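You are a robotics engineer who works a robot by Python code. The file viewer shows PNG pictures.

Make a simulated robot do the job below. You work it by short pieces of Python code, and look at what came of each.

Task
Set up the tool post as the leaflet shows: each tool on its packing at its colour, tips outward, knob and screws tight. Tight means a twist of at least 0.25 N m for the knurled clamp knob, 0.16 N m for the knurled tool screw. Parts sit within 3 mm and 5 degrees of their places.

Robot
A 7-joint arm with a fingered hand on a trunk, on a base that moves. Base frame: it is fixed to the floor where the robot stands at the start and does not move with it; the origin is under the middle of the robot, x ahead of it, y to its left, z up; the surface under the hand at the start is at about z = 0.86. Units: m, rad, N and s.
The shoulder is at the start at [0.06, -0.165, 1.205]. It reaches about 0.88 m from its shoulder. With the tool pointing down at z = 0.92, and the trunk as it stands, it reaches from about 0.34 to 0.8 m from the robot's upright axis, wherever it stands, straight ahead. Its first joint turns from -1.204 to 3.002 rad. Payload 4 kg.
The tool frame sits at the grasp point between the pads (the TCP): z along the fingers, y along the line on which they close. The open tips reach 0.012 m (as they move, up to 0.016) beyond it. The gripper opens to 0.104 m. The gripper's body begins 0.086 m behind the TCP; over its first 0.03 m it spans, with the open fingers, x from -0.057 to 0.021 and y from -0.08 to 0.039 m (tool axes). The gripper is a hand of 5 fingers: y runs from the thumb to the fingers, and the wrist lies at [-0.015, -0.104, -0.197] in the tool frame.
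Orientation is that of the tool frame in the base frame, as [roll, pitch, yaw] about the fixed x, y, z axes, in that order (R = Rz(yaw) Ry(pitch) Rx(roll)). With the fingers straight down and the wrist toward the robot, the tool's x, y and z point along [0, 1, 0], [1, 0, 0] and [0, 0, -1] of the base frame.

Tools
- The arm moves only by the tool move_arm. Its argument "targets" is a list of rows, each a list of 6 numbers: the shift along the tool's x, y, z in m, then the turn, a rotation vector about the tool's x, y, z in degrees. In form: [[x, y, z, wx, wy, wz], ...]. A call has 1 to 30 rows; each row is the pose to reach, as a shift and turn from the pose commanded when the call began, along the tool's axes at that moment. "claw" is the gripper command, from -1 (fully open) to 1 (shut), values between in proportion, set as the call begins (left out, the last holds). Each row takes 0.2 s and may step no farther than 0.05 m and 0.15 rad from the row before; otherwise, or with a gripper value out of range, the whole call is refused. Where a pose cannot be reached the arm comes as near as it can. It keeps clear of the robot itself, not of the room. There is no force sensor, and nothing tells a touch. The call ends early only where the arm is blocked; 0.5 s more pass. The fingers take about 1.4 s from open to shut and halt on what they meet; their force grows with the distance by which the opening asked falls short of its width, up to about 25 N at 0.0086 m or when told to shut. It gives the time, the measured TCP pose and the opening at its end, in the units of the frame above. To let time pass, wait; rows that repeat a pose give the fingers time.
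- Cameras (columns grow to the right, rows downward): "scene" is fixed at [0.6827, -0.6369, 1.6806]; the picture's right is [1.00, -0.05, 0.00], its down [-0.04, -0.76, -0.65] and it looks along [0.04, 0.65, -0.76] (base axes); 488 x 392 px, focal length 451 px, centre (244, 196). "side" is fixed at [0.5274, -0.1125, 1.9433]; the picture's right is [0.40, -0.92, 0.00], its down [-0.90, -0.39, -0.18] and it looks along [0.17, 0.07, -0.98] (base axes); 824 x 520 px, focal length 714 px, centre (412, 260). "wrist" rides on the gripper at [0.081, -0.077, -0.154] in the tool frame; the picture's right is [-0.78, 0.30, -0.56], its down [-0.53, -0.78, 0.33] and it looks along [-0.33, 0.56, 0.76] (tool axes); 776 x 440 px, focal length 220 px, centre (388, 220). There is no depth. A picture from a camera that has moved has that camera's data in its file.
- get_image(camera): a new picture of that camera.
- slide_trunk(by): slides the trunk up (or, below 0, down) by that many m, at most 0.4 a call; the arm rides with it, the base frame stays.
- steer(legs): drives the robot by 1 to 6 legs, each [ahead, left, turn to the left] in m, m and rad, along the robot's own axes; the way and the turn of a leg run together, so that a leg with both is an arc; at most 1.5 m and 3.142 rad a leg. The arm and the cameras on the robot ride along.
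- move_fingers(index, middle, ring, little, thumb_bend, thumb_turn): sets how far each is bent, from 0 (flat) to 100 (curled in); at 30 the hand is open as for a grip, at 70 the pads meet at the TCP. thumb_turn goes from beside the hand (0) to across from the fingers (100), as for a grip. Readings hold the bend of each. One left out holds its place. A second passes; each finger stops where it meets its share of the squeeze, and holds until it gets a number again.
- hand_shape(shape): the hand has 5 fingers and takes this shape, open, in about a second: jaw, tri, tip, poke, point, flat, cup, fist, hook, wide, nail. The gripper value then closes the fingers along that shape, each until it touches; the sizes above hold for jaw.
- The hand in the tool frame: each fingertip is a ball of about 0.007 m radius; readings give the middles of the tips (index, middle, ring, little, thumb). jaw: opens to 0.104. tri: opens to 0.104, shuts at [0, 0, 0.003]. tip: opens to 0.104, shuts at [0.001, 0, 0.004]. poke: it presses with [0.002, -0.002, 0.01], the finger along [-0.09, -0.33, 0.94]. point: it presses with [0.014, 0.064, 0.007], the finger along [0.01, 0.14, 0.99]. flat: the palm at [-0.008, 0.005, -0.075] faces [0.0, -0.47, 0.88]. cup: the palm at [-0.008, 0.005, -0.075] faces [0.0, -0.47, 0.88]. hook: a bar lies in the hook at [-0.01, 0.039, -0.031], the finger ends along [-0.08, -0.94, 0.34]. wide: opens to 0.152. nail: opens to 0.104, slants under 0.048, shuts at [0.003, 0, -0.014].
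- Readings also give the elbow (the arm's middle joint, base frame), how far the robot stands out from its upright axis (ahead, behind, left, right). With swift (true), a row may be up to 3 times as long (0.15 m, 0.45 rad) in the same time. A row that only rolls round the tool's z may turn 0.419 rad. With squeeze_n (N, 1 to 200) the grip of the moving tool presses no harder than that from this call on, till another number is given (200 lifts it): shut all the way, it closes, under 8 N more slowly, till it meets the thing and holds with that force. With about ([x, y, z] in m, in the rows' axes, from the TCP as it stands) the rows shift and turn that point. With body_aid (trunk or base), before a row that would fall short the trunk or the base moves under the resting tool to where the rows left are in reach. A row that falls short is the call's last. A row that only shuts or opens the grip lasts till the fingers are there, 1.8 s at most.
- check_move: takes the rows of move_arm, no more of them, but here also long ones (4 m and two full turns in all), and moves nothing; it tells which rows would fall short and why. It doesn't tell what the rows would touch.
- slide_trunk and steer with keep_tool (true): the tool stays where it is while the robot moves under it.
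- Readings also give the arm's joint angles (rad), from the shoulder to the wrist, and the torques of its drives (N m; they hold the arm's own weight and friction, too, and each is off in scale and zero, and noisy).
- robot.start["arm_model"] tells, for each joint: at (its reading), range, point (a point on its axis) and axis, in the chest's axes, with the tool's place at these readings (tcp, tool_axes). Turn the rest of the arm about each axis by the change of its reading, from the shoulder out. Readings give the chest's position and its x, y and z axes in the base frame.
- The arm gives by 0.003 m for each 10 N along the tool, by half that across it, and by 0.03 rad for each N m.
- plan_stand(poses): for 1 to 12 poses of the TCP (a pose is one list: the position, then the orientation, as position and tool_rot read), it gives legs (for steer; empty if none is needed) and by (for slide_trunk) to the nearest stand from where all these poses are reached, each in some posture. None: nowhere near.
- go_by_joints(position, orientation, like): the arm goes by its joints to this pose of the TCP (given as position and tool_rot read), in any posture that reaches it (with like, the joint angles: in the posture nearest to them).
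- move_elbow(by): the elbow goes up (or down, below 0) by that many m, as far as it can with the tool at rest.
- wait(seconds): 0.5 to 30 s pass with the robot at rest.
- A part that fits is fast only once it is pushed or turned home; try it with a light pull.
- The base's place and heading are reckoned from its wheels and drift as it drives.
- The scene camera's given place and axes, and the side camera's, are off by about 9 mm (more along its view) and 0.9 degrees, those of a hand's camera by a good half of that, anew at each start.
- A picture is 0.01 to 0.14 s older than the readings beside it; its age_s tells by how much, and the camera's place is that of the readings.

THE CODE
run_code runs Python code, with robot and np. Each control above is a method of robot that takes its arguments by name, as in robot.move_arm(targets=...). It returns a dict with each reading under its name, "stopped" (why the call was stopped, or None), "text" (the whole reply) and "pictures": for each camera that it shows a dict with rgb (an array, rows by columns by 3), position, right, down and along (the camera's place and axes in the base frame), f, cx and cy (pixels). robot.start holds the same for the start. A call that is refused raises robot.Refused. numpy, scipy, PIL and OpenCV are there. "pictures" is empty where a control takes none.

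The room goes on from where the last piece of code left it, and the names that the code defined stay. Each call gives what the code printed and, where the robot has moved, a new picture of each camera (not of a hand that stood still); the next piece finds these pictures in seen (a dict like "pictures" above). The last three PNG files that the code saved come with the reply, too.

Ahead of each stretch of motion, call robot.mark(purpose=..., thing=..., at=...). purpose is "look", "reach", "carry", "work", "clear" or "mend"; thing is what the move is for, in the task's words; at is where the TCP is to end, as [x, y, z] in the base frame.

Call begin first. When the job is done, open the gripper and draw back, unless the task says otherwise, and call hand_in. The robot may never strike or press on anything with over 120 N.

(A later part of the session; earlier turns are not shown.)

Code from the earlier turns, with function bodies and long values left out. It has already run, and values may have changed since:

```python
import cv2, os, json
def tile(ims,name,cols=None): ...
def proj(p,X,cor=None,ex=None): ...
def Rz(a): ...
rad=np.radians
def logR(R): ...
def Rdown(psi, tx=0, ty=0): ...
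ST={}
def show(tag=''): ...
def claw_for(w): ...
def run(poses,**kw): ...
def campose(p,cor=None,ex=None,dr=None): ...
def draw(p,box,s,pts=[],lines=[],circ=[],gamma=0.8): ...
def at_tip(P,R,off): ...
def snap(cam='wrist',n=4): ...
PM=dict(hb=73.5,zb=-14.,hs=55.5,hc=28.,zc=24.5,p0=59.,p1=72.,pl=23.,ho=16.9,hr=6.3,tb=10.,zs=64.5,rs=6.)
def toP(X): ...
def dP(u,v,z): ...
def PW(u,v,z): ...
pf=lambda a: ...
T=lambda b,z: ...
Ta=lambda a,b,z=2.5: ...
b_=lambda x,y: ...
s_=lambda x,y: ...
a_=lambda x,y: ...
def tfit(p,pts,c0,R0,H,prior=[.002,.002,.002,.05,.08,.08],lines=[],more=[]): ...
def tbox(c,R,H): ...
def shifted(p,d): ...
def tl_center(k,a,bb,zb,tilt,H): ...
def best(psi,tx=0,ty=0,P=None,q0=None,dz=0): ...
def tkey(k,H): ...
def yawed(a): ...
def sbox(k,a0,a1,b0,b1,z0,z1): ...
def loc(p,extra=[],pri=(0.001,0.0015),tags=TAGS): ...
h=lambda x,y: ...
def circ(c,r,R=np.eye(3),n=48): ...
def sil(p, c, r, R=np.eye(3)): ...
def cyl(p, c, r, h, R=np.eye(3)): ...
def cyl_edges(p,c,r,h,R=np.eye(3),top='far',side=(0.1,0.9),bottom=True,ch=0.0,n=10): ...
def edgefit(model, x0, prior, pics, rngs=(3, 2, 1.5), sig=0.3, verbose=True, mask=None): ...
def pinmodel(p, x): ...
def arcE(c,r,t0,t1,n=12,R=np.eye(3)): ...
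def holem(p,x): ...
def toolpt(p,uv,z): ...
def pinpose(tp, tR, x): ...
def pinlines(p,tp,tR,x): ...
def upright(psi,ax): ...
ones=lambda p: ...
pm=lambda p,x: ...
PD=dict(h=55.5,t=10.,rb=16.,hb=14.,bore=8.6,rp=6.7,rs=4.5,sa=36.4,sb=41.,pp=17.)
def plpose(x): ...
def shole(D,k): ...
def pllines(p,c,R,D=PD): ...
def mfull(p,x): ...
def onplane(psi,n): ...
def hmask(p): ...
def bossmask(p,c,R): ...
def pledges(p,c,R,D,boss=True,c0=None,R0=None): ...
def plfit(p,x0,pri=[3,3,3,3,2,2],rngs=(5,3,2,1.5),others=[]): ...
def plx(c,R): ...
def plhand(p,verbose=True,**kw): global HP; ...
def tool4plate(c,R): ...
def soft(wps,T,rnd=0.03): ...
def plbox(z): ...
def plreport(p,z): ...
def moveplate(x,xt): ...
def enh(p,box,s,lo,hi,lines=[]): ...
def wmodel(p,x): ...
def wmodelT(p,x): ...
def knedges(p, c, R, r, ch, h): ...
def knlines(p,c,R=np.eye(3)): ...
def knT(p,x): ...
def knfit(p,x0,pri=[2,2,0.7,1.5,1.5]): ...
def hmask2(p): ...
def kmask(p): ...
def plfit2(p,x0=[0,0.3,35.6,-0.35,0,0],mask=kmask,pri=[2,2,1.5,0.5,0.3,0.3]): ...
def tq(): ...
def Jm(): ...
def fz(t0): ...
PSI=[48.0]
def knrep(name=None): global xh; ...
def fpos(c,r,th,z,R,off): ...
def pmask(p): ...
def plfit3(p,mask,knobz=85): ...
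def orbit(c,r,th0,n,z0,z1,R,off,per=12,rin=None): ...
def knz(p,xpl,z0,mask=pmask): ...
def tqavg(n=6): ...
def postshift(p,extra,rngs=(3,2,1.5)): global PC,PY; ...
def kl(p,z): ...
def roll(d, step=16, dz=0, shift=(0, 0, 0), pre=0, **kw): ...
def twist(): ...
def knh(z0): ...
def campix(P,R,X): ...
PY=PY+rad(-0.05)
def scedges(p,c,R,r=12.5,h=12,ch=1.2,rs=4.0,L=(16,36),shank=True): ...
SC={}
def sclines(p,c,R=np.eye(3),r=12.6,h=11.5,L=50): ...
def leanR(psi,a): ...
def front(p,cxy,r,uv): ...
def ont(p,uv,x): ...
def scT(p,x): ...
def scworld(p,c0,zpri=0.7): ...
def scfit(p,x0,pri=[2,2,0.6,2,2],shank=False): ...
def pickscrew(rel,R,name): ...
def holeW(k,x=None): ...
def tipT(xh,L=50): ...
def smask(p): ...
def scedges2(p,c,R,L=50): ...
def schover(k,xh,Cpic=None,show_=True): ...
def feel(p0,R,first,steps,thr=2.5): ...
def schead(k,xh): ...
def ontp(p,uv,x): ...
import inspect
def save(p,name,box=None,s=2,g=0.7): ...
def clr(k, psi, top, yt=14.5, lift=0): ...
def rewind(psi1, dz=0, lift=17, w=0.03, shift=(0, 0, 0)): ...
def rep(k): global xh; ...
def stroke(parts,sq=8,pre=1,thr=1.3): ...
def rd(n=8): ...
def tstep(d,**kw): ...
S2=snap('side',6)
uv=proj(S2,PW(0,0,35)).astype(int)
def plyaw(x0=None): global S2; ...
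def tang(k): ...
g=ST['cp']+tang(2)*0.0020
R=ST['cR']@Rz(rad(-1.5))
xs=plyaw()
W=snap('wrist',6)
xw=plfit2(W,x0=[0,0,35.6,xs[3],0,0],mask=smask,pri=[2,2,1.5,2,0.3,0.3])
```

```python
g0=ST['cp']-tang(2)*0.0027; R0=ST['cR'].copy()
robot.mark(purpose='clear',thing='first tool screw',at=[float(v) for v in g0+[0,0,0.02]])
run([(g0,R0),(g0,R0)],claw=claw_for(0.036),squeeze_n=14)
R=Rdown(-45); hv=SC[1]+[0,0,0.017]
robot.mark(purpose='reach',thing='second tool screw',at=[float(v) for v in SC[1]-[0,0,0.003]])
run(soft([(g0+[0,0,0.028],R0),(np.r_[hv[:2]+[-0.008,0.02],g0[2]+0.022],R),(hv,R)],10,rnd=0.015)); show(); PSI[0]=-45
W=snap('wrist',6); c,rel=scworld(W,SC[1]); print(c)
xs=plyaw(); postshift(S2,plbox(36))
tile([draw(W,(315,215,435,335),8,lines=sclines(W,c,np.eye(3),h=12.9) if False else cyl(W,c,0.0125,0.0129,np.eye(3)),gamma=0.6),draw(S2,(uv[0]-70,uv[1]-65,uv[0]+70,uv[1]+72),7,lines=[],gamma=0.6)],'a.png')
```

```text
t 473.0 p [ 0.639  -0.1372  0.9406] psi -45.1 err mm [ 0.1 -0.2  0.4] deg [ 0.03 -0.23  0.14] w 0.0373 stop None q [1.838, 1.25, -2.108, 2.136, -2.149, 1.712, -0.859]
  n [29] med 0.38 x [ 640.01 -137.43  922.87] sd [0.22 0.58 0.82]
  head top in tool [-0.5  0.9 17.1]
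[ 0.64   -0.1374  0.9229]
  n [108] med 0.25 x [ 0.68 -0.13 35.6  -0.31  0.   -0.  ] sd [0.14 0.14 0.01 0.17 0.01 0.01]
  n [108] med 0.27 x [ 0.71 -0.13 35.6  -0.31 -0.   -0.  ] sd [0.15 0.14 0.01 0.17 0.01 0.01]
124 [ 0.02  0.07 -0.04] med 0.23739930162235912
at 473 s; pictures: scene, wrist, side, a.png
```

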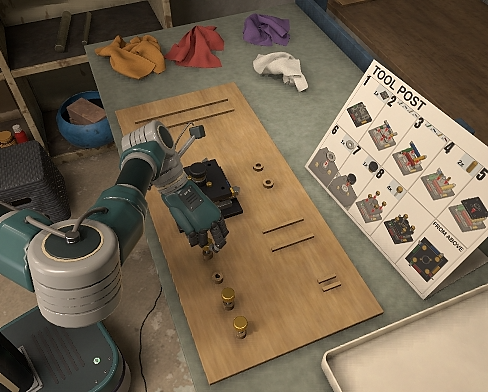

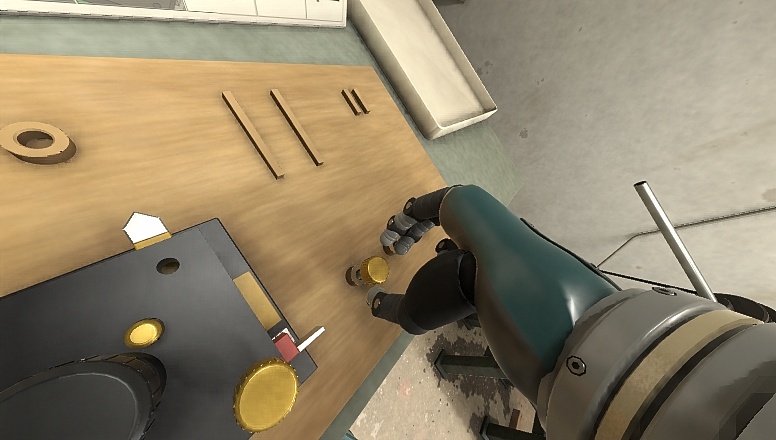

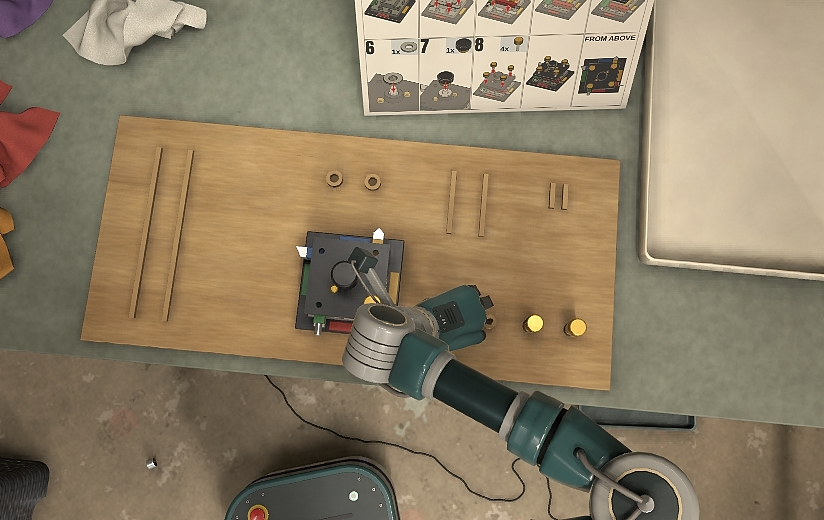

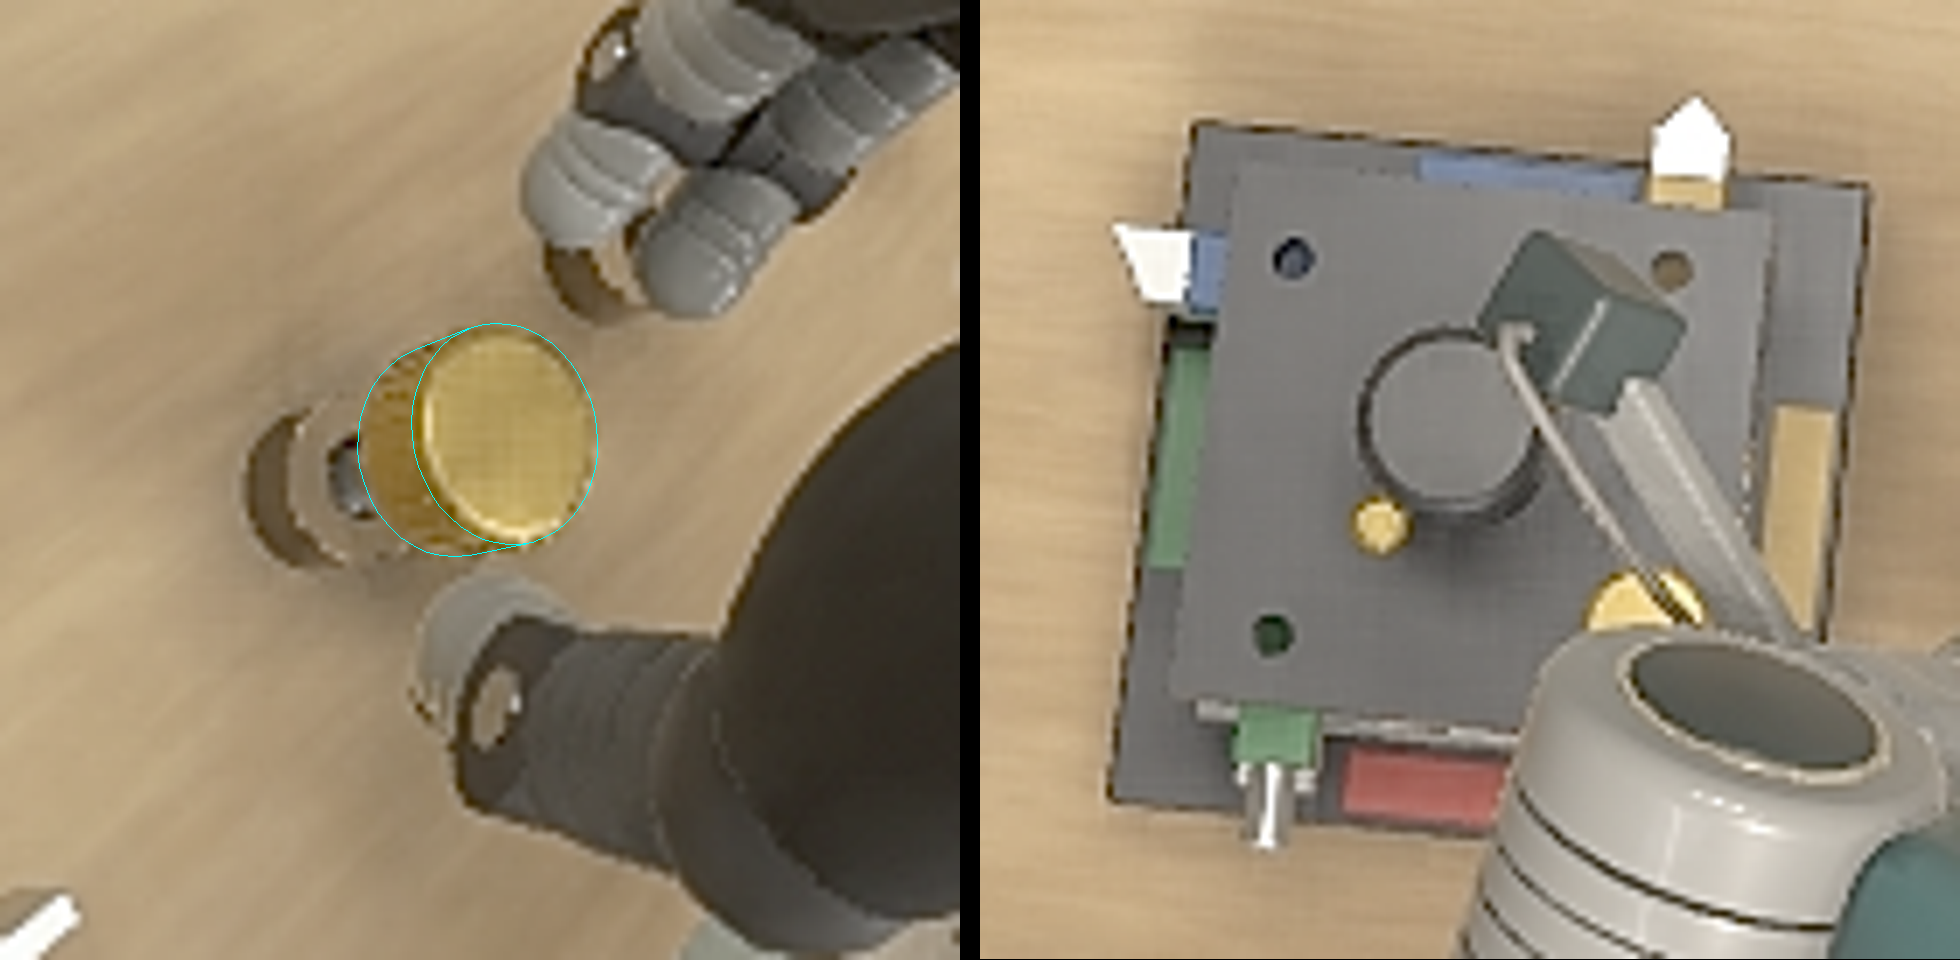

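```python
XPL=np.array([0.7,-0.1,35.6,-0.3,0,0]); HOLE=0
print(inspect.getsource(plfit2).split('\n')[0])
def plfit3(p,mask,knobz=85):
    m=mask(p); u=proj(p,PW(0,0,knobz-5)); u2=proj(p,PW(0,0,40)); d=np.linalg.norm(PW(0,0,knobz)-campose(p)[0]); cv2.line(m,tuple(np.int32(u)),tuple(np.int32(u2)),0,int(2*0.019*220/d)+5)
    for k in DONE:
        h=holeW(k); d=np.linalg.norm(h+[0,0,0.03]-campose(p)[0]); cv2.line(m,tuple(np.int32(proj(p,h+[0,0,0.034]))),tuple(np.int32(proj(p,h+[0,0,0.02]))),0,int(2*0.0125*220/d)+5); cv2.line(m,tuple(np.int32(proj(p,h+[0,0,0.02]))),tuple(np.int32(proj(p,h))),0,int(2*0.004*220/d)+5)
    return plfit2(p,x0=list(XPL),mask=lambda p:m,pri=[2,2,1.5,0.8,0.3,0.3])
DONE=[2]
pickscrew(rel,R,'second tool screw')
W=snap('wrist',6); xh=scfit(W,[0,0.3,-2.7,0,0]); c,Rs=scT(W,xh)
tile([draw(W,(325,225,425,315),10,lines=sclines(W,c,Rs,h=12.9),gamma=0.6)],'a.png')
```

```text
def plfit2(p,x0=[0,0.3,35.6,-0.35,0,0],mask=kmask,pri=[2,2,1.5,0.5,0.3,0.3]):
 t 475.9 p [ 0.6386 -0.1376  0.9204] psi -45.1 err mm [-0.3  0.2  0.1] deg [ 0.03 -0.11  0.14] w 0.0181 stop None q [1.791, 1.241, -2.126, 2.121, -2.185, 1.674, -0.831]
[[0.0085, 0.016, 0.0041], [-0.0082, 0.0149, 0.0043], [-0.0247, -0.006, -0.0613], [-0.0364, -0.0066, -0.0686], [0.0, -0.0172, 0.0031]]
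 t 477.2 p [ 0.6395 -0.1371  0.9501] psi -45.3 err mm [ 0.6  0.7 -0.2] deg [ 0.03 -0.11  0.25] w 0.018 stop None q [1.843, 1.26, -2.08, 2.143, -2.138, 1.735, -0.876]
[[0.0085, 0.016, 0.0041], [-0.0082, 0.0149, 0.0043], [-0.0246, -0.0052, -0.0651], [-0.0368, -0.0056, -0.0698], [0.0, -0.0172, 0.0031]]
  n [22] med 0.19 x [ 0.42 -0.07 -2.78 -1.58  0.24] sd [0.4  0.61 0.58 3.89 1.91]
at 477 s; pictures: scene, wrist, side, a.png
```

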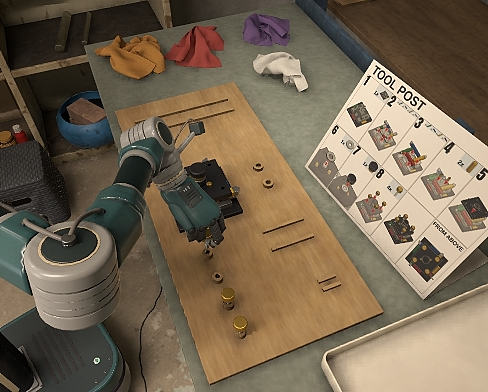

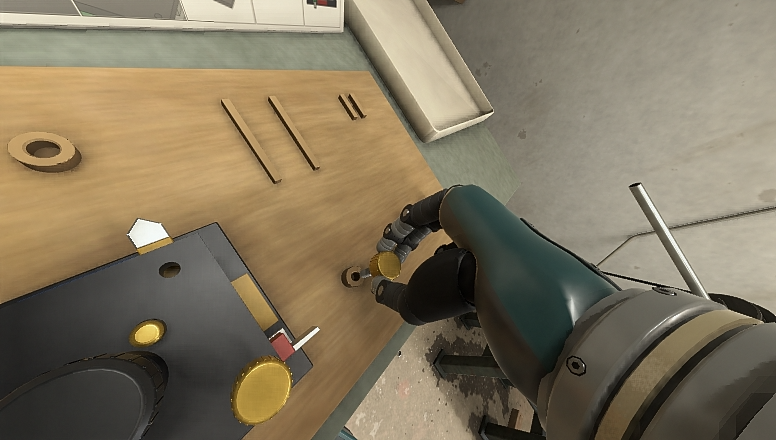

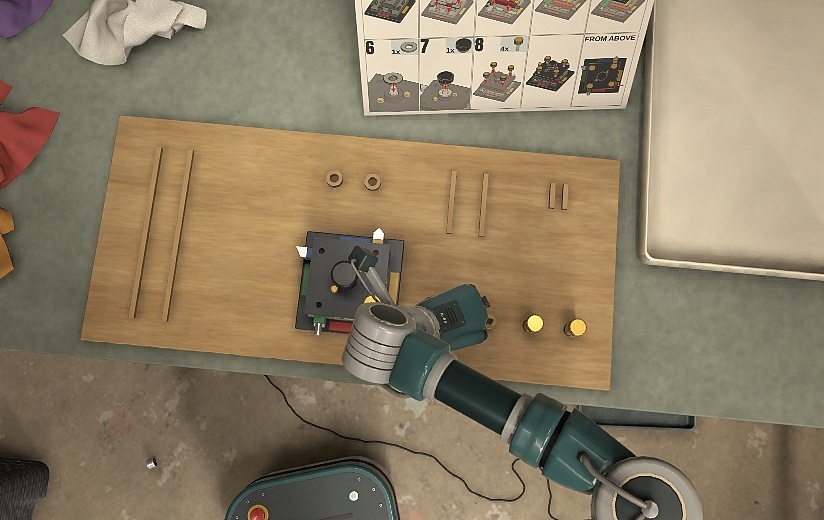

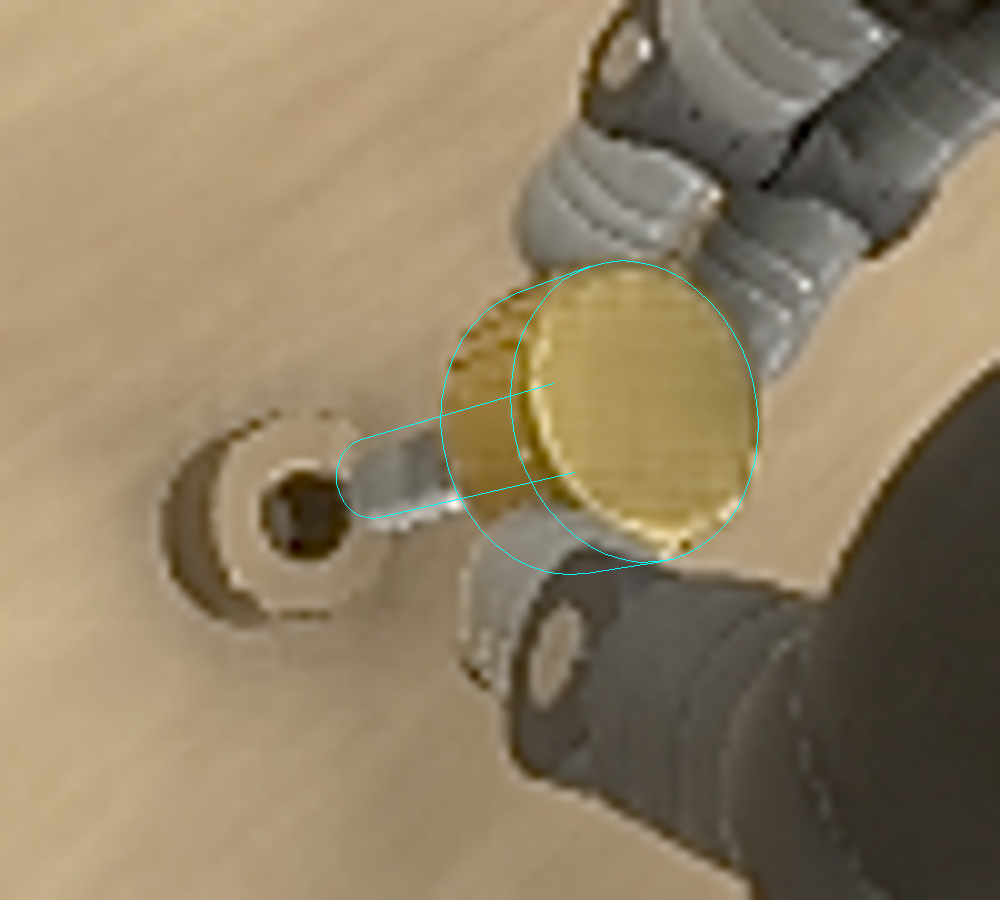

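```python
def scfit2(p,x0,pri=[1,1,0.4,1.5,1.5]): return edgefit(lambda p,x:scedges2(p,*scT(p,x)),x0,pri,[p],rngs=(2,1.5),mask=hmask2)
xh=scfit2(W,[0.3,0,-2.8,0,0]); c,Rs=scT(W,xh)
tile([draw(W,(335,235,415,300),12,lines=sclines(W,c,Rs,h=12.9),gamma=0.6)],'b.png')
R=Rdown(-125); tip=tipT(xh); p0=ST['cp'].copy()
g=at_tip(holeW(0)+[0,0,0.005],R,tip)
wps=[(PW(-22,-135,100),Rdown(-52)),(PW(56,-35,110),Rdown(-92)),(g+[0,0,0.010],Rdown(-121)),(g,R)]
path=soft(wps,17,rnd=0.02)
print(np.round([toP(a+b@tip) for a,b in path]))
print(max(np.linalg.norm(logR(path[i][1].T@path[i+1][1])) for i in range(len(path)-1)), max(np.linalg.norm(path[i][0]-path[i+1][0]) for i in range(len(path)-1)))
```

```text
n [37] med 0.19 x [ 0.41  0.25 -2.8   0.25 -0.72] sd [0.29 0.32 0.37 0.52 0.55]
[[ -35. -151.    8.]
 [ -33. -149.   14.]
 [ -31. -146.   23.]
 [ -26. -140.   38.]
 [ -17. -129.   52.]
 [  -4. -112.   55.]
 [  12.  -92.   57.]
 [  29.  -69.   59.]
 [  47.  -46.   62.]
 [  53.  -24.   61.]
 [  48.   -3.   58.]
 [  43.   16.   55.]
 [  40.   30.   52.]
 [  38.   38.   49.]
 [  37.   41.   46.]
 [  37.   41.   43.]
 [  37.   41.   41.]]
0.1595628966293463 0.029075757274515487
at 477 s; pictures: b.png
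```

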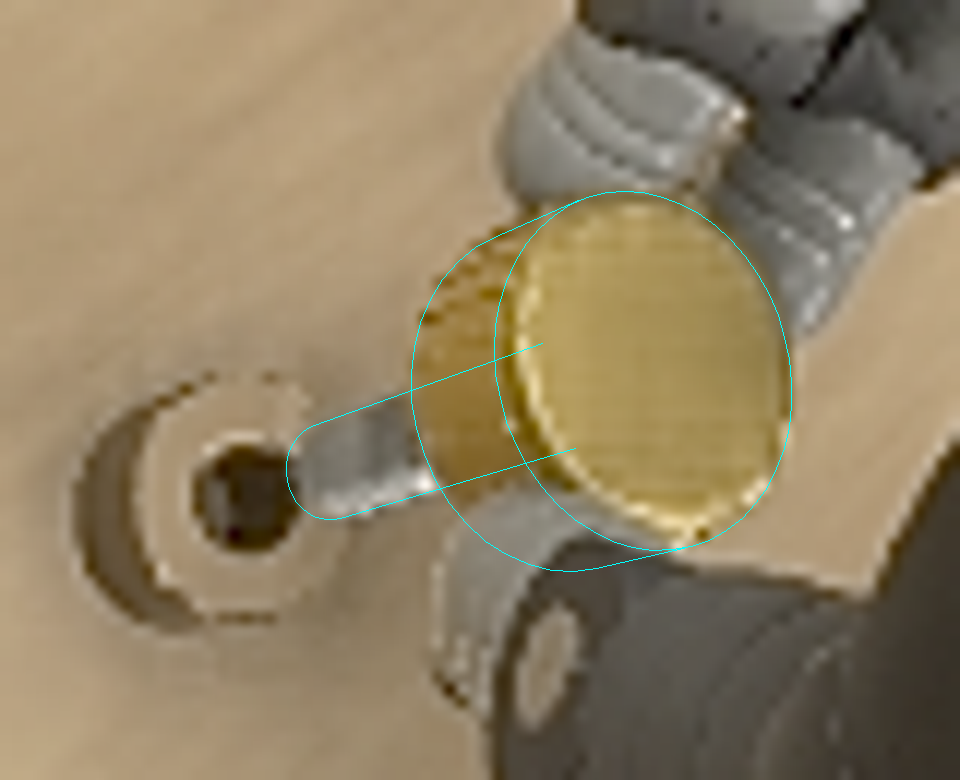

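```python
path=soft(wps,20,rnd=0.02); print(max(np.linalg.norm(logR(path[i][1].T@path[i+1][1])) for i in range(len(path)-1)))
run(path); show(); PSI[0]=-125
W,xh,d,Rs=schover(0,xh)
```

```text
0.13562846213494456
 t 481.5 p [0.6542 0.0687 0.9856] psi -125.2 err mm [ 0.2  0.8 -0.3] deg [-0.09 -0.17  0.18] w 0.0168 stop None q [1.772, 0.438, -2.073, 1.091, -1.089, 1.932, 0.185]
  n [54] med 0.07 x [ 2.23  0.49 37.34 -0.41 -0.09  0.05] sd [0.28 0.17 0.5  0.16 0.28 0.24]
  n [32] med 0.15 x [ 1.04  0.45 -2.88  0.32 -2.11] sd [0.34 0.32 0.4  0.44 0.48]
  tip - hole (post mm) [-1.16 -0.1   3.54] head - hole [-0.03 -1.82 53.5 ] lean [ 1.8  -1.52]
  n [117] med 0.40 x [ 1.01 -0.16 35.6  -0.3   0.   -0.  ] sd [0.26 0.26 0.01 0.09 0.01 0.01]
at 482 s; pictures: scene, wrist, side, a.png
```

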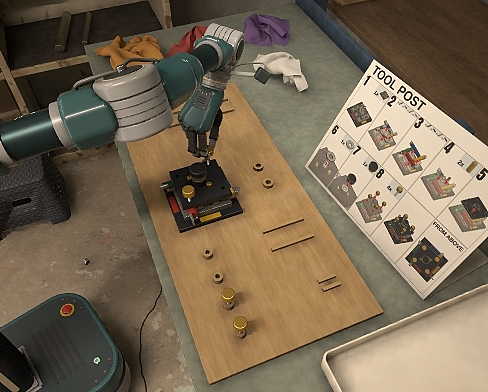

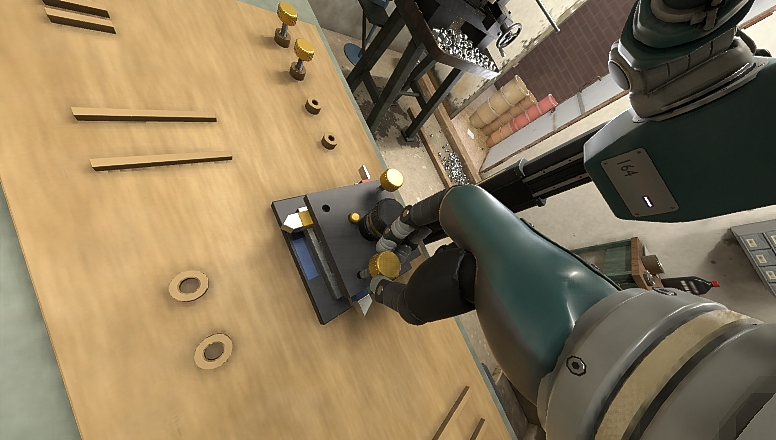

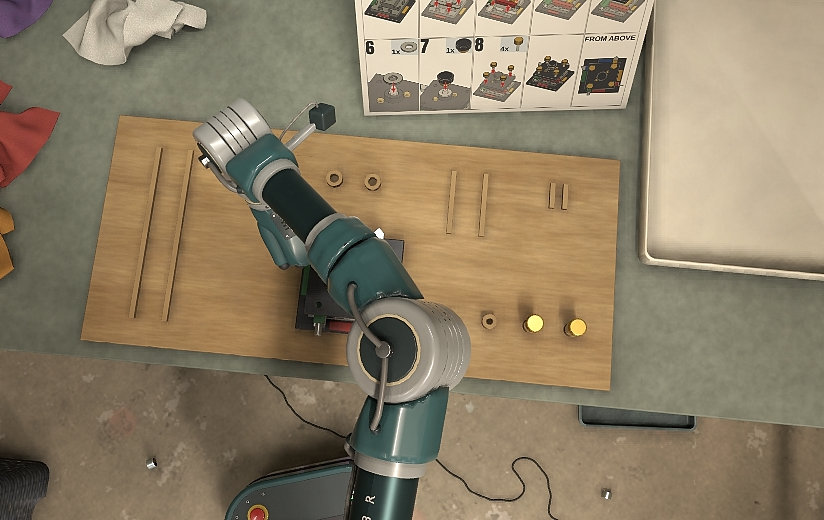

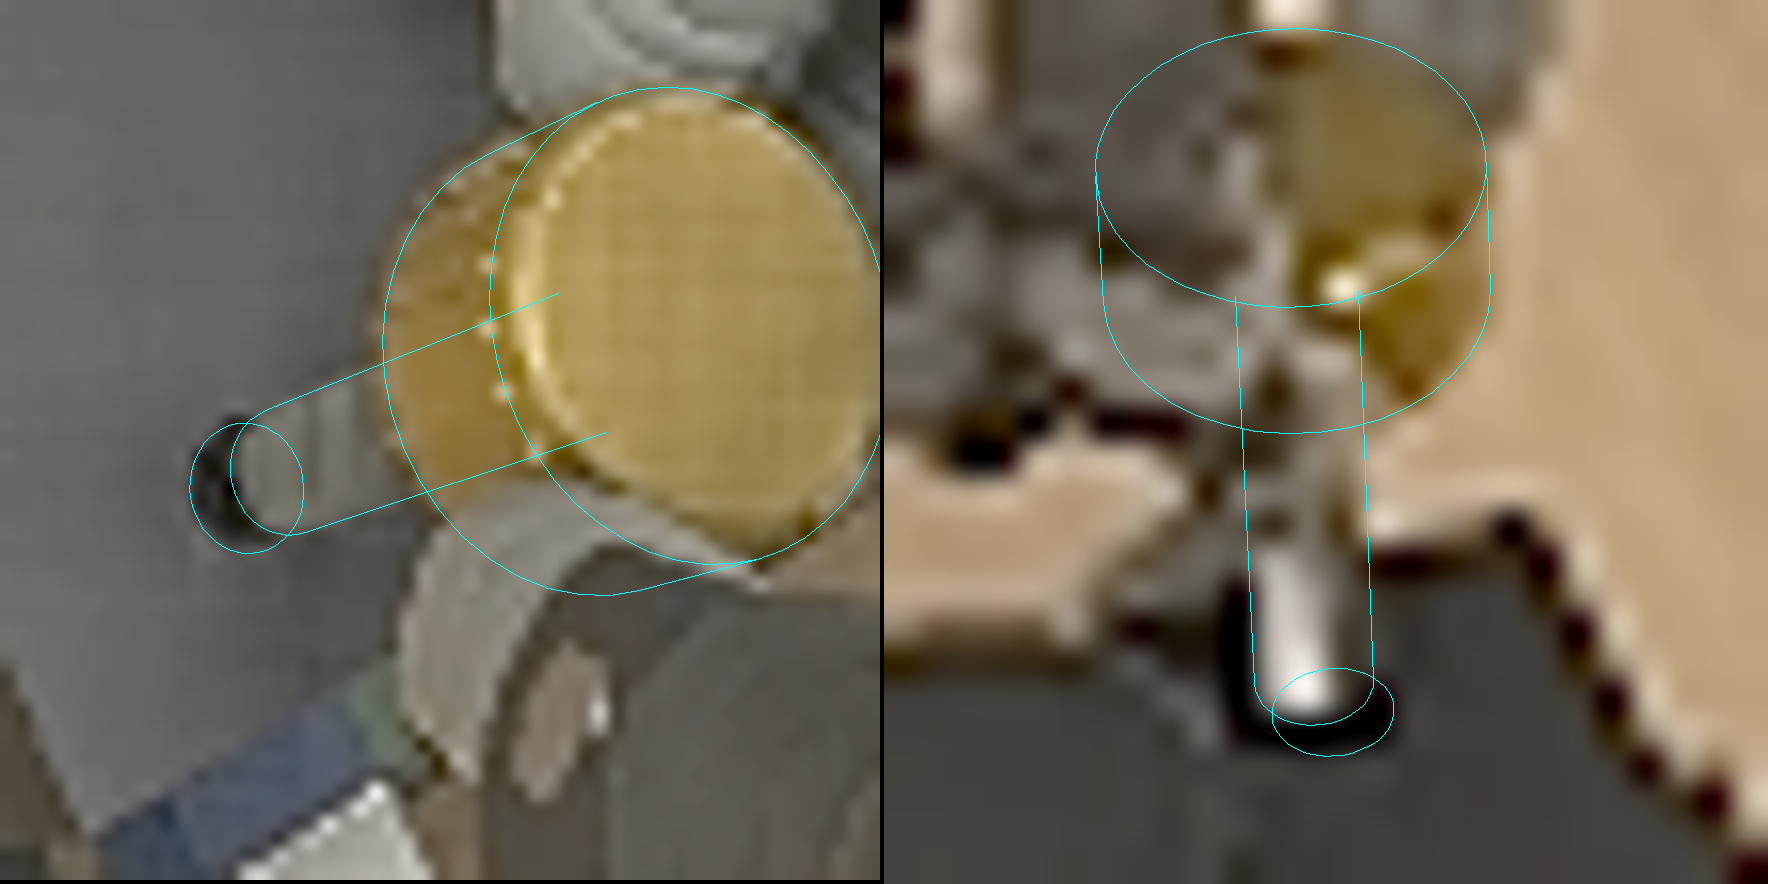

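```python
t0=tq().copy(); R=ST['cR'].copy(); p0=ST['cp']+dP(1.3,0.2,0) if True else None
run([(p0-[0,0,0.001],R),(p0-[0,0,0.004],R),(p0-[0,0,0.0075],R)]); show(); print('Fz %.1f'%fz(t0))
W,xh,d,Rs=schover(0,xh)
```

```text
 t 482.5 p [0.6548 0.0687 0.9778] psi -125.2 err mm [-0.4  0.3 -0.6] deg [-0.09 -0.23  0.18] w 0.0168 stop None q [1.759, 0.435, -2.075, 1.082, -1.096, 1.925, 0.178]
Fz 1.3
  n [47] med 0.06 x [ 0.81  0.58 36.59 -0.36 -0.06  0.01] sd [0.29 0.17 0.52 0.16 0.27 0.25]
  n [30] med 0.13 x [ 1.68  0.31 -2.86 -1.65 -5.02] sd [0.29 0.32 0.38 0.53 0.49]
  tip - hole (post mm) [-2.14  0.19 -2.93] head - hole [ 1.88 -2.48 46.84] lean [ 5.29 -1.62]
  n [117] med 0.37 x [ 1.08 -0.05 35.6  -0.29  0.   -0.  ] sd [0.25 0.27 0.01 0.1  0.01 0.01]
at 483 s; pictures: scene, wrist, side, a.png
```

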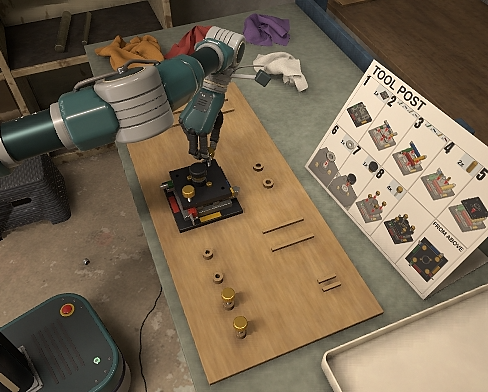

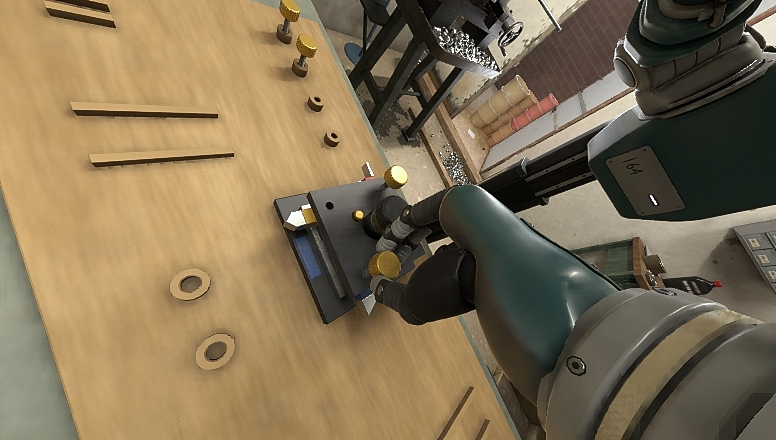

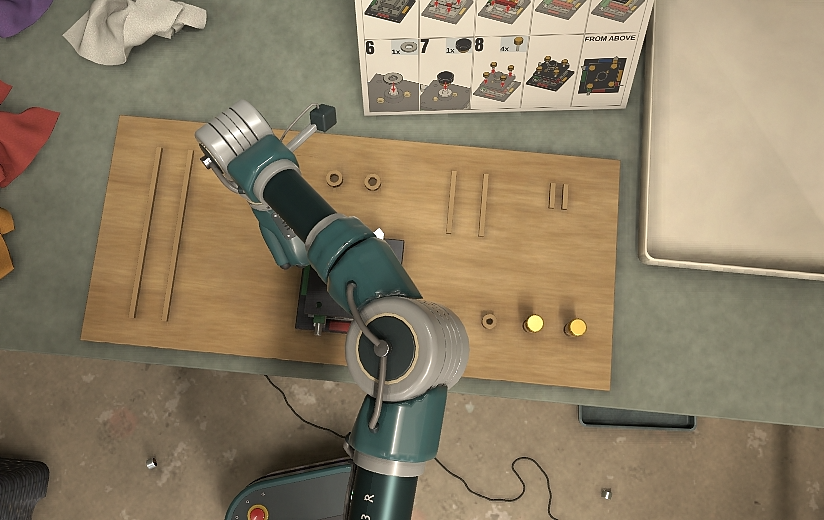

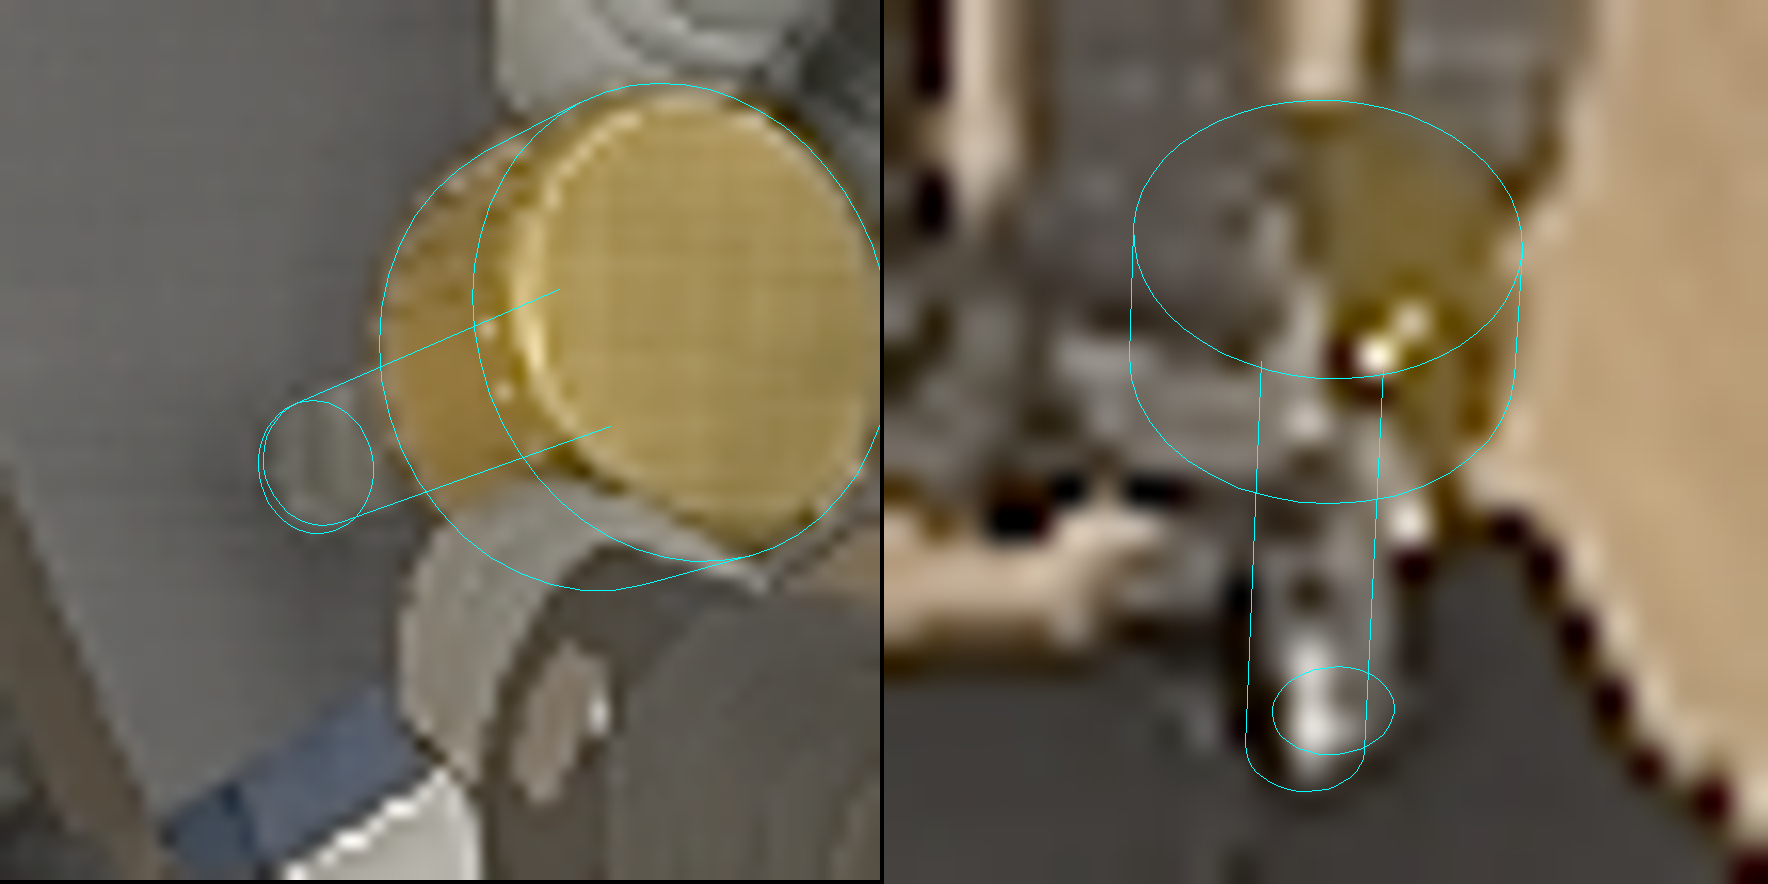

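```python
W,xh,d=schead(0,[0.5,0.3,-2.8,0,0]); top=d[2]*1000+35.6
corr=-np.r_[d[:2],0]*0.8; p1=ST['cp']+corr-[0,0,(top-75.0)/1000]
run([(ST['cp']+corr*0.6-[0,0,0.002],R),(ST['cp']+corr-[0,0,0.005],R),(p1,R)]); show(); print('Fz %.1f'%fz(t0))
W,xh,d=schead(0,xh)
```

```text
n [47] med 0.07 x [ 0.81  0.58 36.58 -0.36 -0.06  0.01] sd [0.29 0.17 0.52 0.16 0.27 0.25]
  n [22] med 0.24 x [ 0.94  0.44 -2.88 -0.03 -0.01] sd [0.26 0.28 0.33 0.3  0.3 ]
  head - hole [ 1.32 -1.98 46.86] top at 82.5
 t 483.4 p [0.6535 0.0699 0.9705] psi -125.2 err mm [-0.3  0.3 -0.5] deg [-0.09 -0.23  0.18] w 0.0173 stop None q [1.747, 0.433, -2.077, 1.082, -1.1, 1.913, 0.183]
Fz 0.5
  n [46] med 0.06 x [ 1.45  0.47 36.83 -0.41 -0.02  0.01] sd [0.29 0.18 0.54 0.16 0.26 0.27]
  n [22] med 0.21 x [ 0.62  0.34 -2.94 -0.02 -0.01] sd [0.23 0.3  0.31 0.3  0.3 ]
  head - hole [ 0.05  0.06 39.85] top at 75.5
at 483 s; pictures: scene, wrist, side
```

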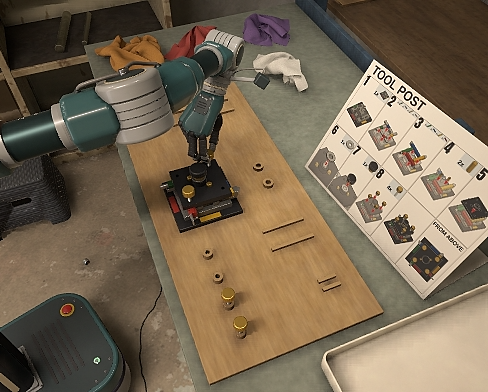

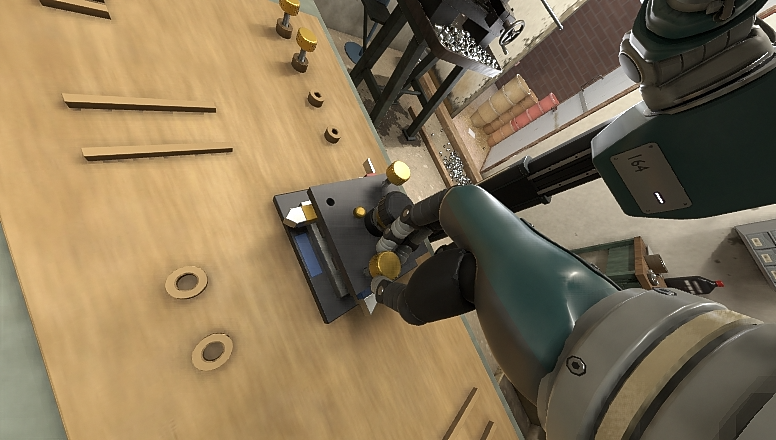

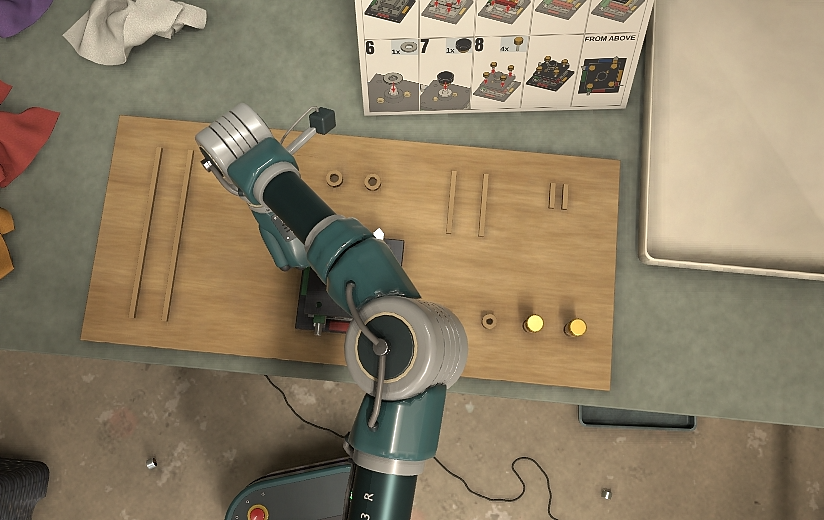

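```python
print(robot.check_move(targets=[[0,0,0.003,0,0,float(a)] for a in (40,80,120,135,140,145)])['text'][:400])
robot.mark(purpose='work',thing='second tool screw',at=[float(v) for v in ST['cp']-[0,0,0.003]])
run([(ST['cp']-[0,0,0.0018],R),(ST['cp']-[0,0,0.003],R)]); show(); print('Fz %.1f'%fz(t0)); W,xh,d=schead(0,xh)
```

```text
every row is in reach
fingertips at the last pose, as now bent (base frame): [[0.645, 0.085, 0.964], [0.663, 0.085, 0.964], [0.679, 0.065, 1.034], [0.691, 0.064, 1.038], [0.654, 0.054, 0.965]]
 t 483.9 p [0.654  0.0715 0.9697] psi -125.2 err mm [0.2 1.9 1.7] deg [-0.09 -0.11  0.18] w 0.0173 stop None q [1.745, 0.431, -2.077, 1.082, -1.101, 1.909, 0.185]
Fz 4.4
  n [48] med 0.08 x [ 0.91  1.2  36.74 -0.03 -0.01 -0.03] sd [0.29 0.18 0.53 0.15 0.26 0.27]
  n [21] med 0.31 x [ 0.58  0.32 -3.02 -0.02 -0.02] sd [0.26 0.31 0.33 0.3  0.3 ]
  head - hole [ 0.22 -0.13 38.6 ] top at 74.2
at 484 s; pictures: scene, wrist, side
```

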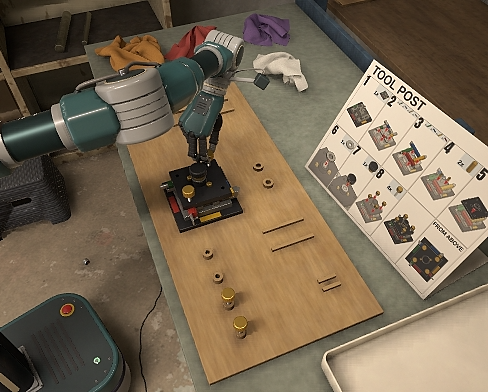

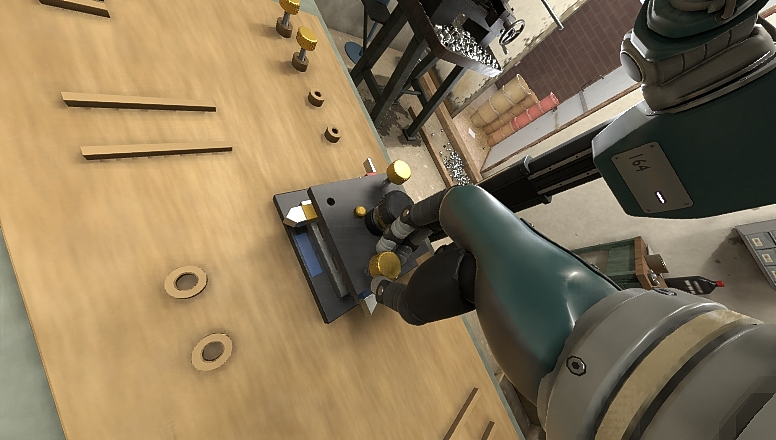

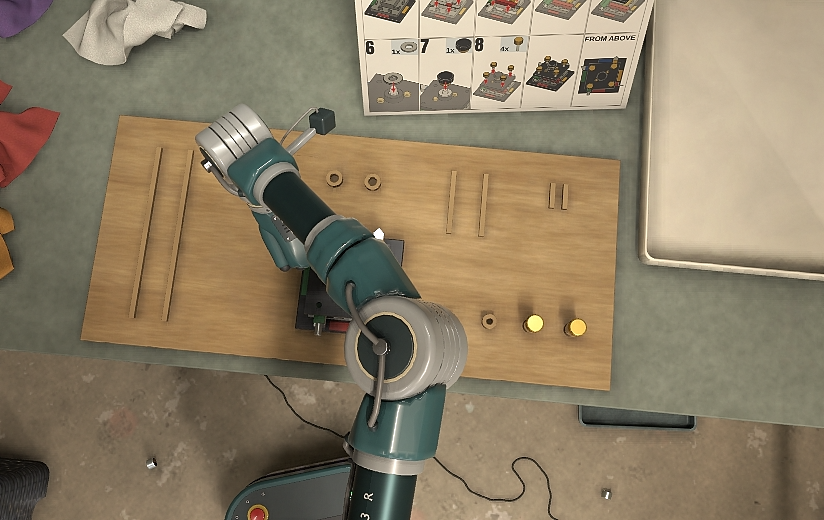

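```python
sh=ST['cR']@np.array([0.0004,0.0002,0])
roll(143,step=17,dz=0.3,shift=sh); TURN=143; p=rep(0); print('Fz %.1f'%fz(t0))
c,Rs=scT(p,xh); tile([draw(p,(335,215,435,315),9,lines=sclines(p,c,Rs,h=12.9),gamma=0.6)],'a.png')
for ps_ in (-135,-140,-145,-150,-155,-160,-265,-268): print(ps_,[round(clr(0,ps_,t,y),1) for t,y in ((73.5,20.5),(70,20.5),(70,19.5),(70,14.5))])
```

```text
t 486.4 p [0.6539 0.0684 0.9691] psi 91.8 err mm [-0.1 -0.8  1.4] deg [0.03 0.34 0.25] w 0.0173 stop None q [1.934, 1.0, -2.203, 1.67, -0.981, 0.684, 2.449]
   tips [0.0086, 0.0149, 0.0046] [-0.0084, 0.015, 0.0039] [-0.0006, -0.0174, 0.0029] twist 0.7 tq [11.39, -2.38, 8.84, -0.15, 0.76, -0.99, 0.09]
  n [48] med 0.23 x [ 0.76  0.19 36.48  0.25  0.06 -0.07] sd [0.2  0.13 0.41 0.14 0.29 0.26]
  n [22] med 0.24 x [ 0.16 -0.03 -3.13 -0.03 -0.02] sd [0.26 0.31 0.35 0.3  0.3 ]
  head - hole [-0.03  0.18 37.69] top at 73.3
Fz 1.5
-135 [np.float64(-1.2), np.float64(-1.8), np.float64(-0.9), np.float64(3.7)]
-140 [np.float64(-0.9), np.float64(-1.6), np.float64(-0.7), np.float64(3.6)]
-145 [np.float64(-0.2), np.float64(-0.8), np.float64(-0.0), np.float64(3.8)]
-150 [np.float64(1.0), np.float64(0.5), np.float64(1.1), np.float64(4.4)]
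-155 [np.float64(2.6), np.float64(2.1), np.float64(2.6), np.float64(5.3)]
-160 [np.float64(4.4), np.float64(4.0), np.float64(4.3), np.float64(6.4)]
-265 [np.float64(5.0), np.float64(3.8), np.float64(4.3), np.float64(7.1)]
-268 [np.float64(3.8), np.float64(2.6), np.float64(3.1), np.float64(6.1)]
at 486 s; pictures: scene, wrist, side, a.png
```

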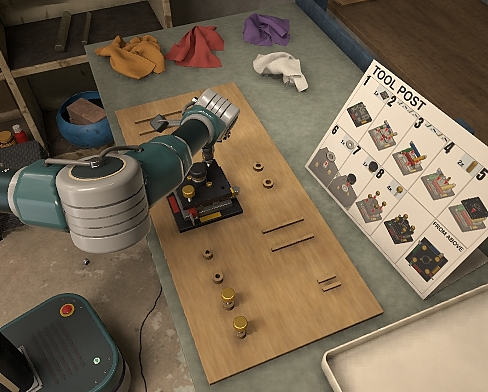

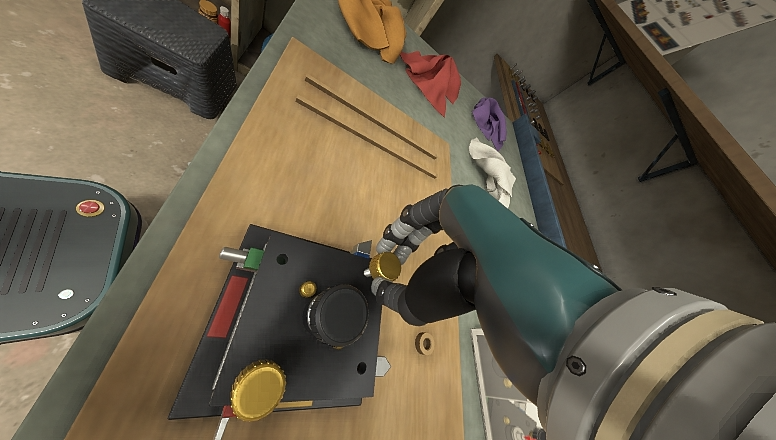

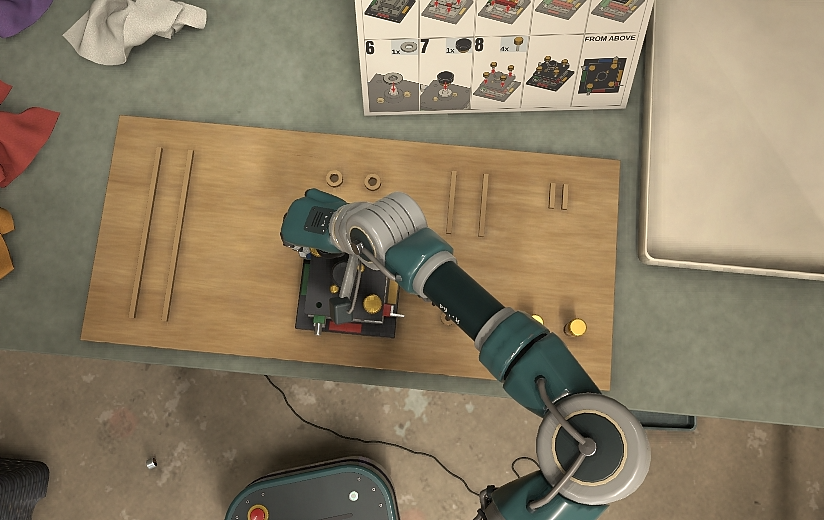

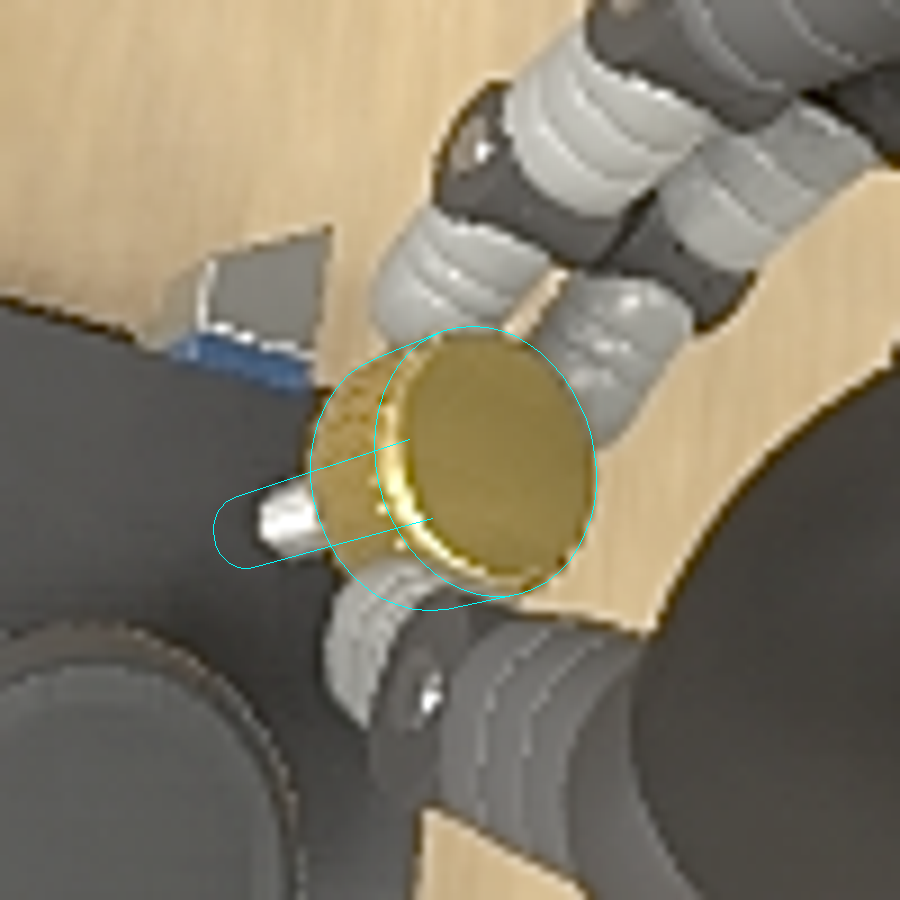

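```python
def cyc(psi1,psi2,w=0.030,sq=8,dz0=0,shift=(0,0,0)):
    global TURN
    ok=roll(PSI[0]-psi1,step=22,dz=dz0,shift=shift,pre=1,claw=claw_for(w))
    d=psi1-psi2; ok=ok and roll(d,step=18,dz=d/360*1.25,pre=1,claw=1,squeeze_n=sq); TURN+=d
    r=ST['r']; print('TURN',TURN,'t',r['t'],'twist %.1f'%twist(),np.round((ST['p']-ST['cp'])*1000,1),r['fingertips'][0],r['fingertips'][1],r['fingertips'][4]); return ok
cyc(-157,-268,dz0=-1.2); p=rep(0)
c,Rs=scT(p,xh); tile([draw(p,(335,215,435,315),9,lines=sclines(p,c,Rs,h=12.9),gamma=0.6)],'a.png')
```

```text
TURN 254 t 492.1 twist 1.6 [-0.4 -0.5  0.3] [0.0094, 0.0151, 0.0043] [-0.0087, 0.0149, 0.0037] [-0.0012, -0.0187, 0.0035]
 t 492.1 p [0.6536 0.0687 0.9688] psi 92.0 err mm [-0.4 -0.5  0.3] deg [-0.02 -0.23 -0.04] w 0.016 stop None q [1.913, 1.012, -2.175, 1.677, -1.012, 0.688, 2.461]
   tips [0.0094, 0.0151, 0.0043] [-0.0087, 0.0149, 0.0037] [-0.0012, -0.0187, 0.0035] twist 1.6 tq [13.25, -2.1, 8.82, -0.67, 0.64, -0.99, 0.04]
  n [48] med 0.19 x [ 0.01 -0.02 36.76  0.2   0.12 -0.07] sd [0.18 0.11 0.34 0.12 0.33 0.24]
  n [24] med 0.24 x [-0.08 -0.39 -3.25 -0.02 -0.02] sd [0.26 0.3  0.37 0.3  0.3 ]
  head - hole [-0.15  0.03 37.42] top at 73.0
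at 492 s; pictures: scene, wrist, side, a.png
```

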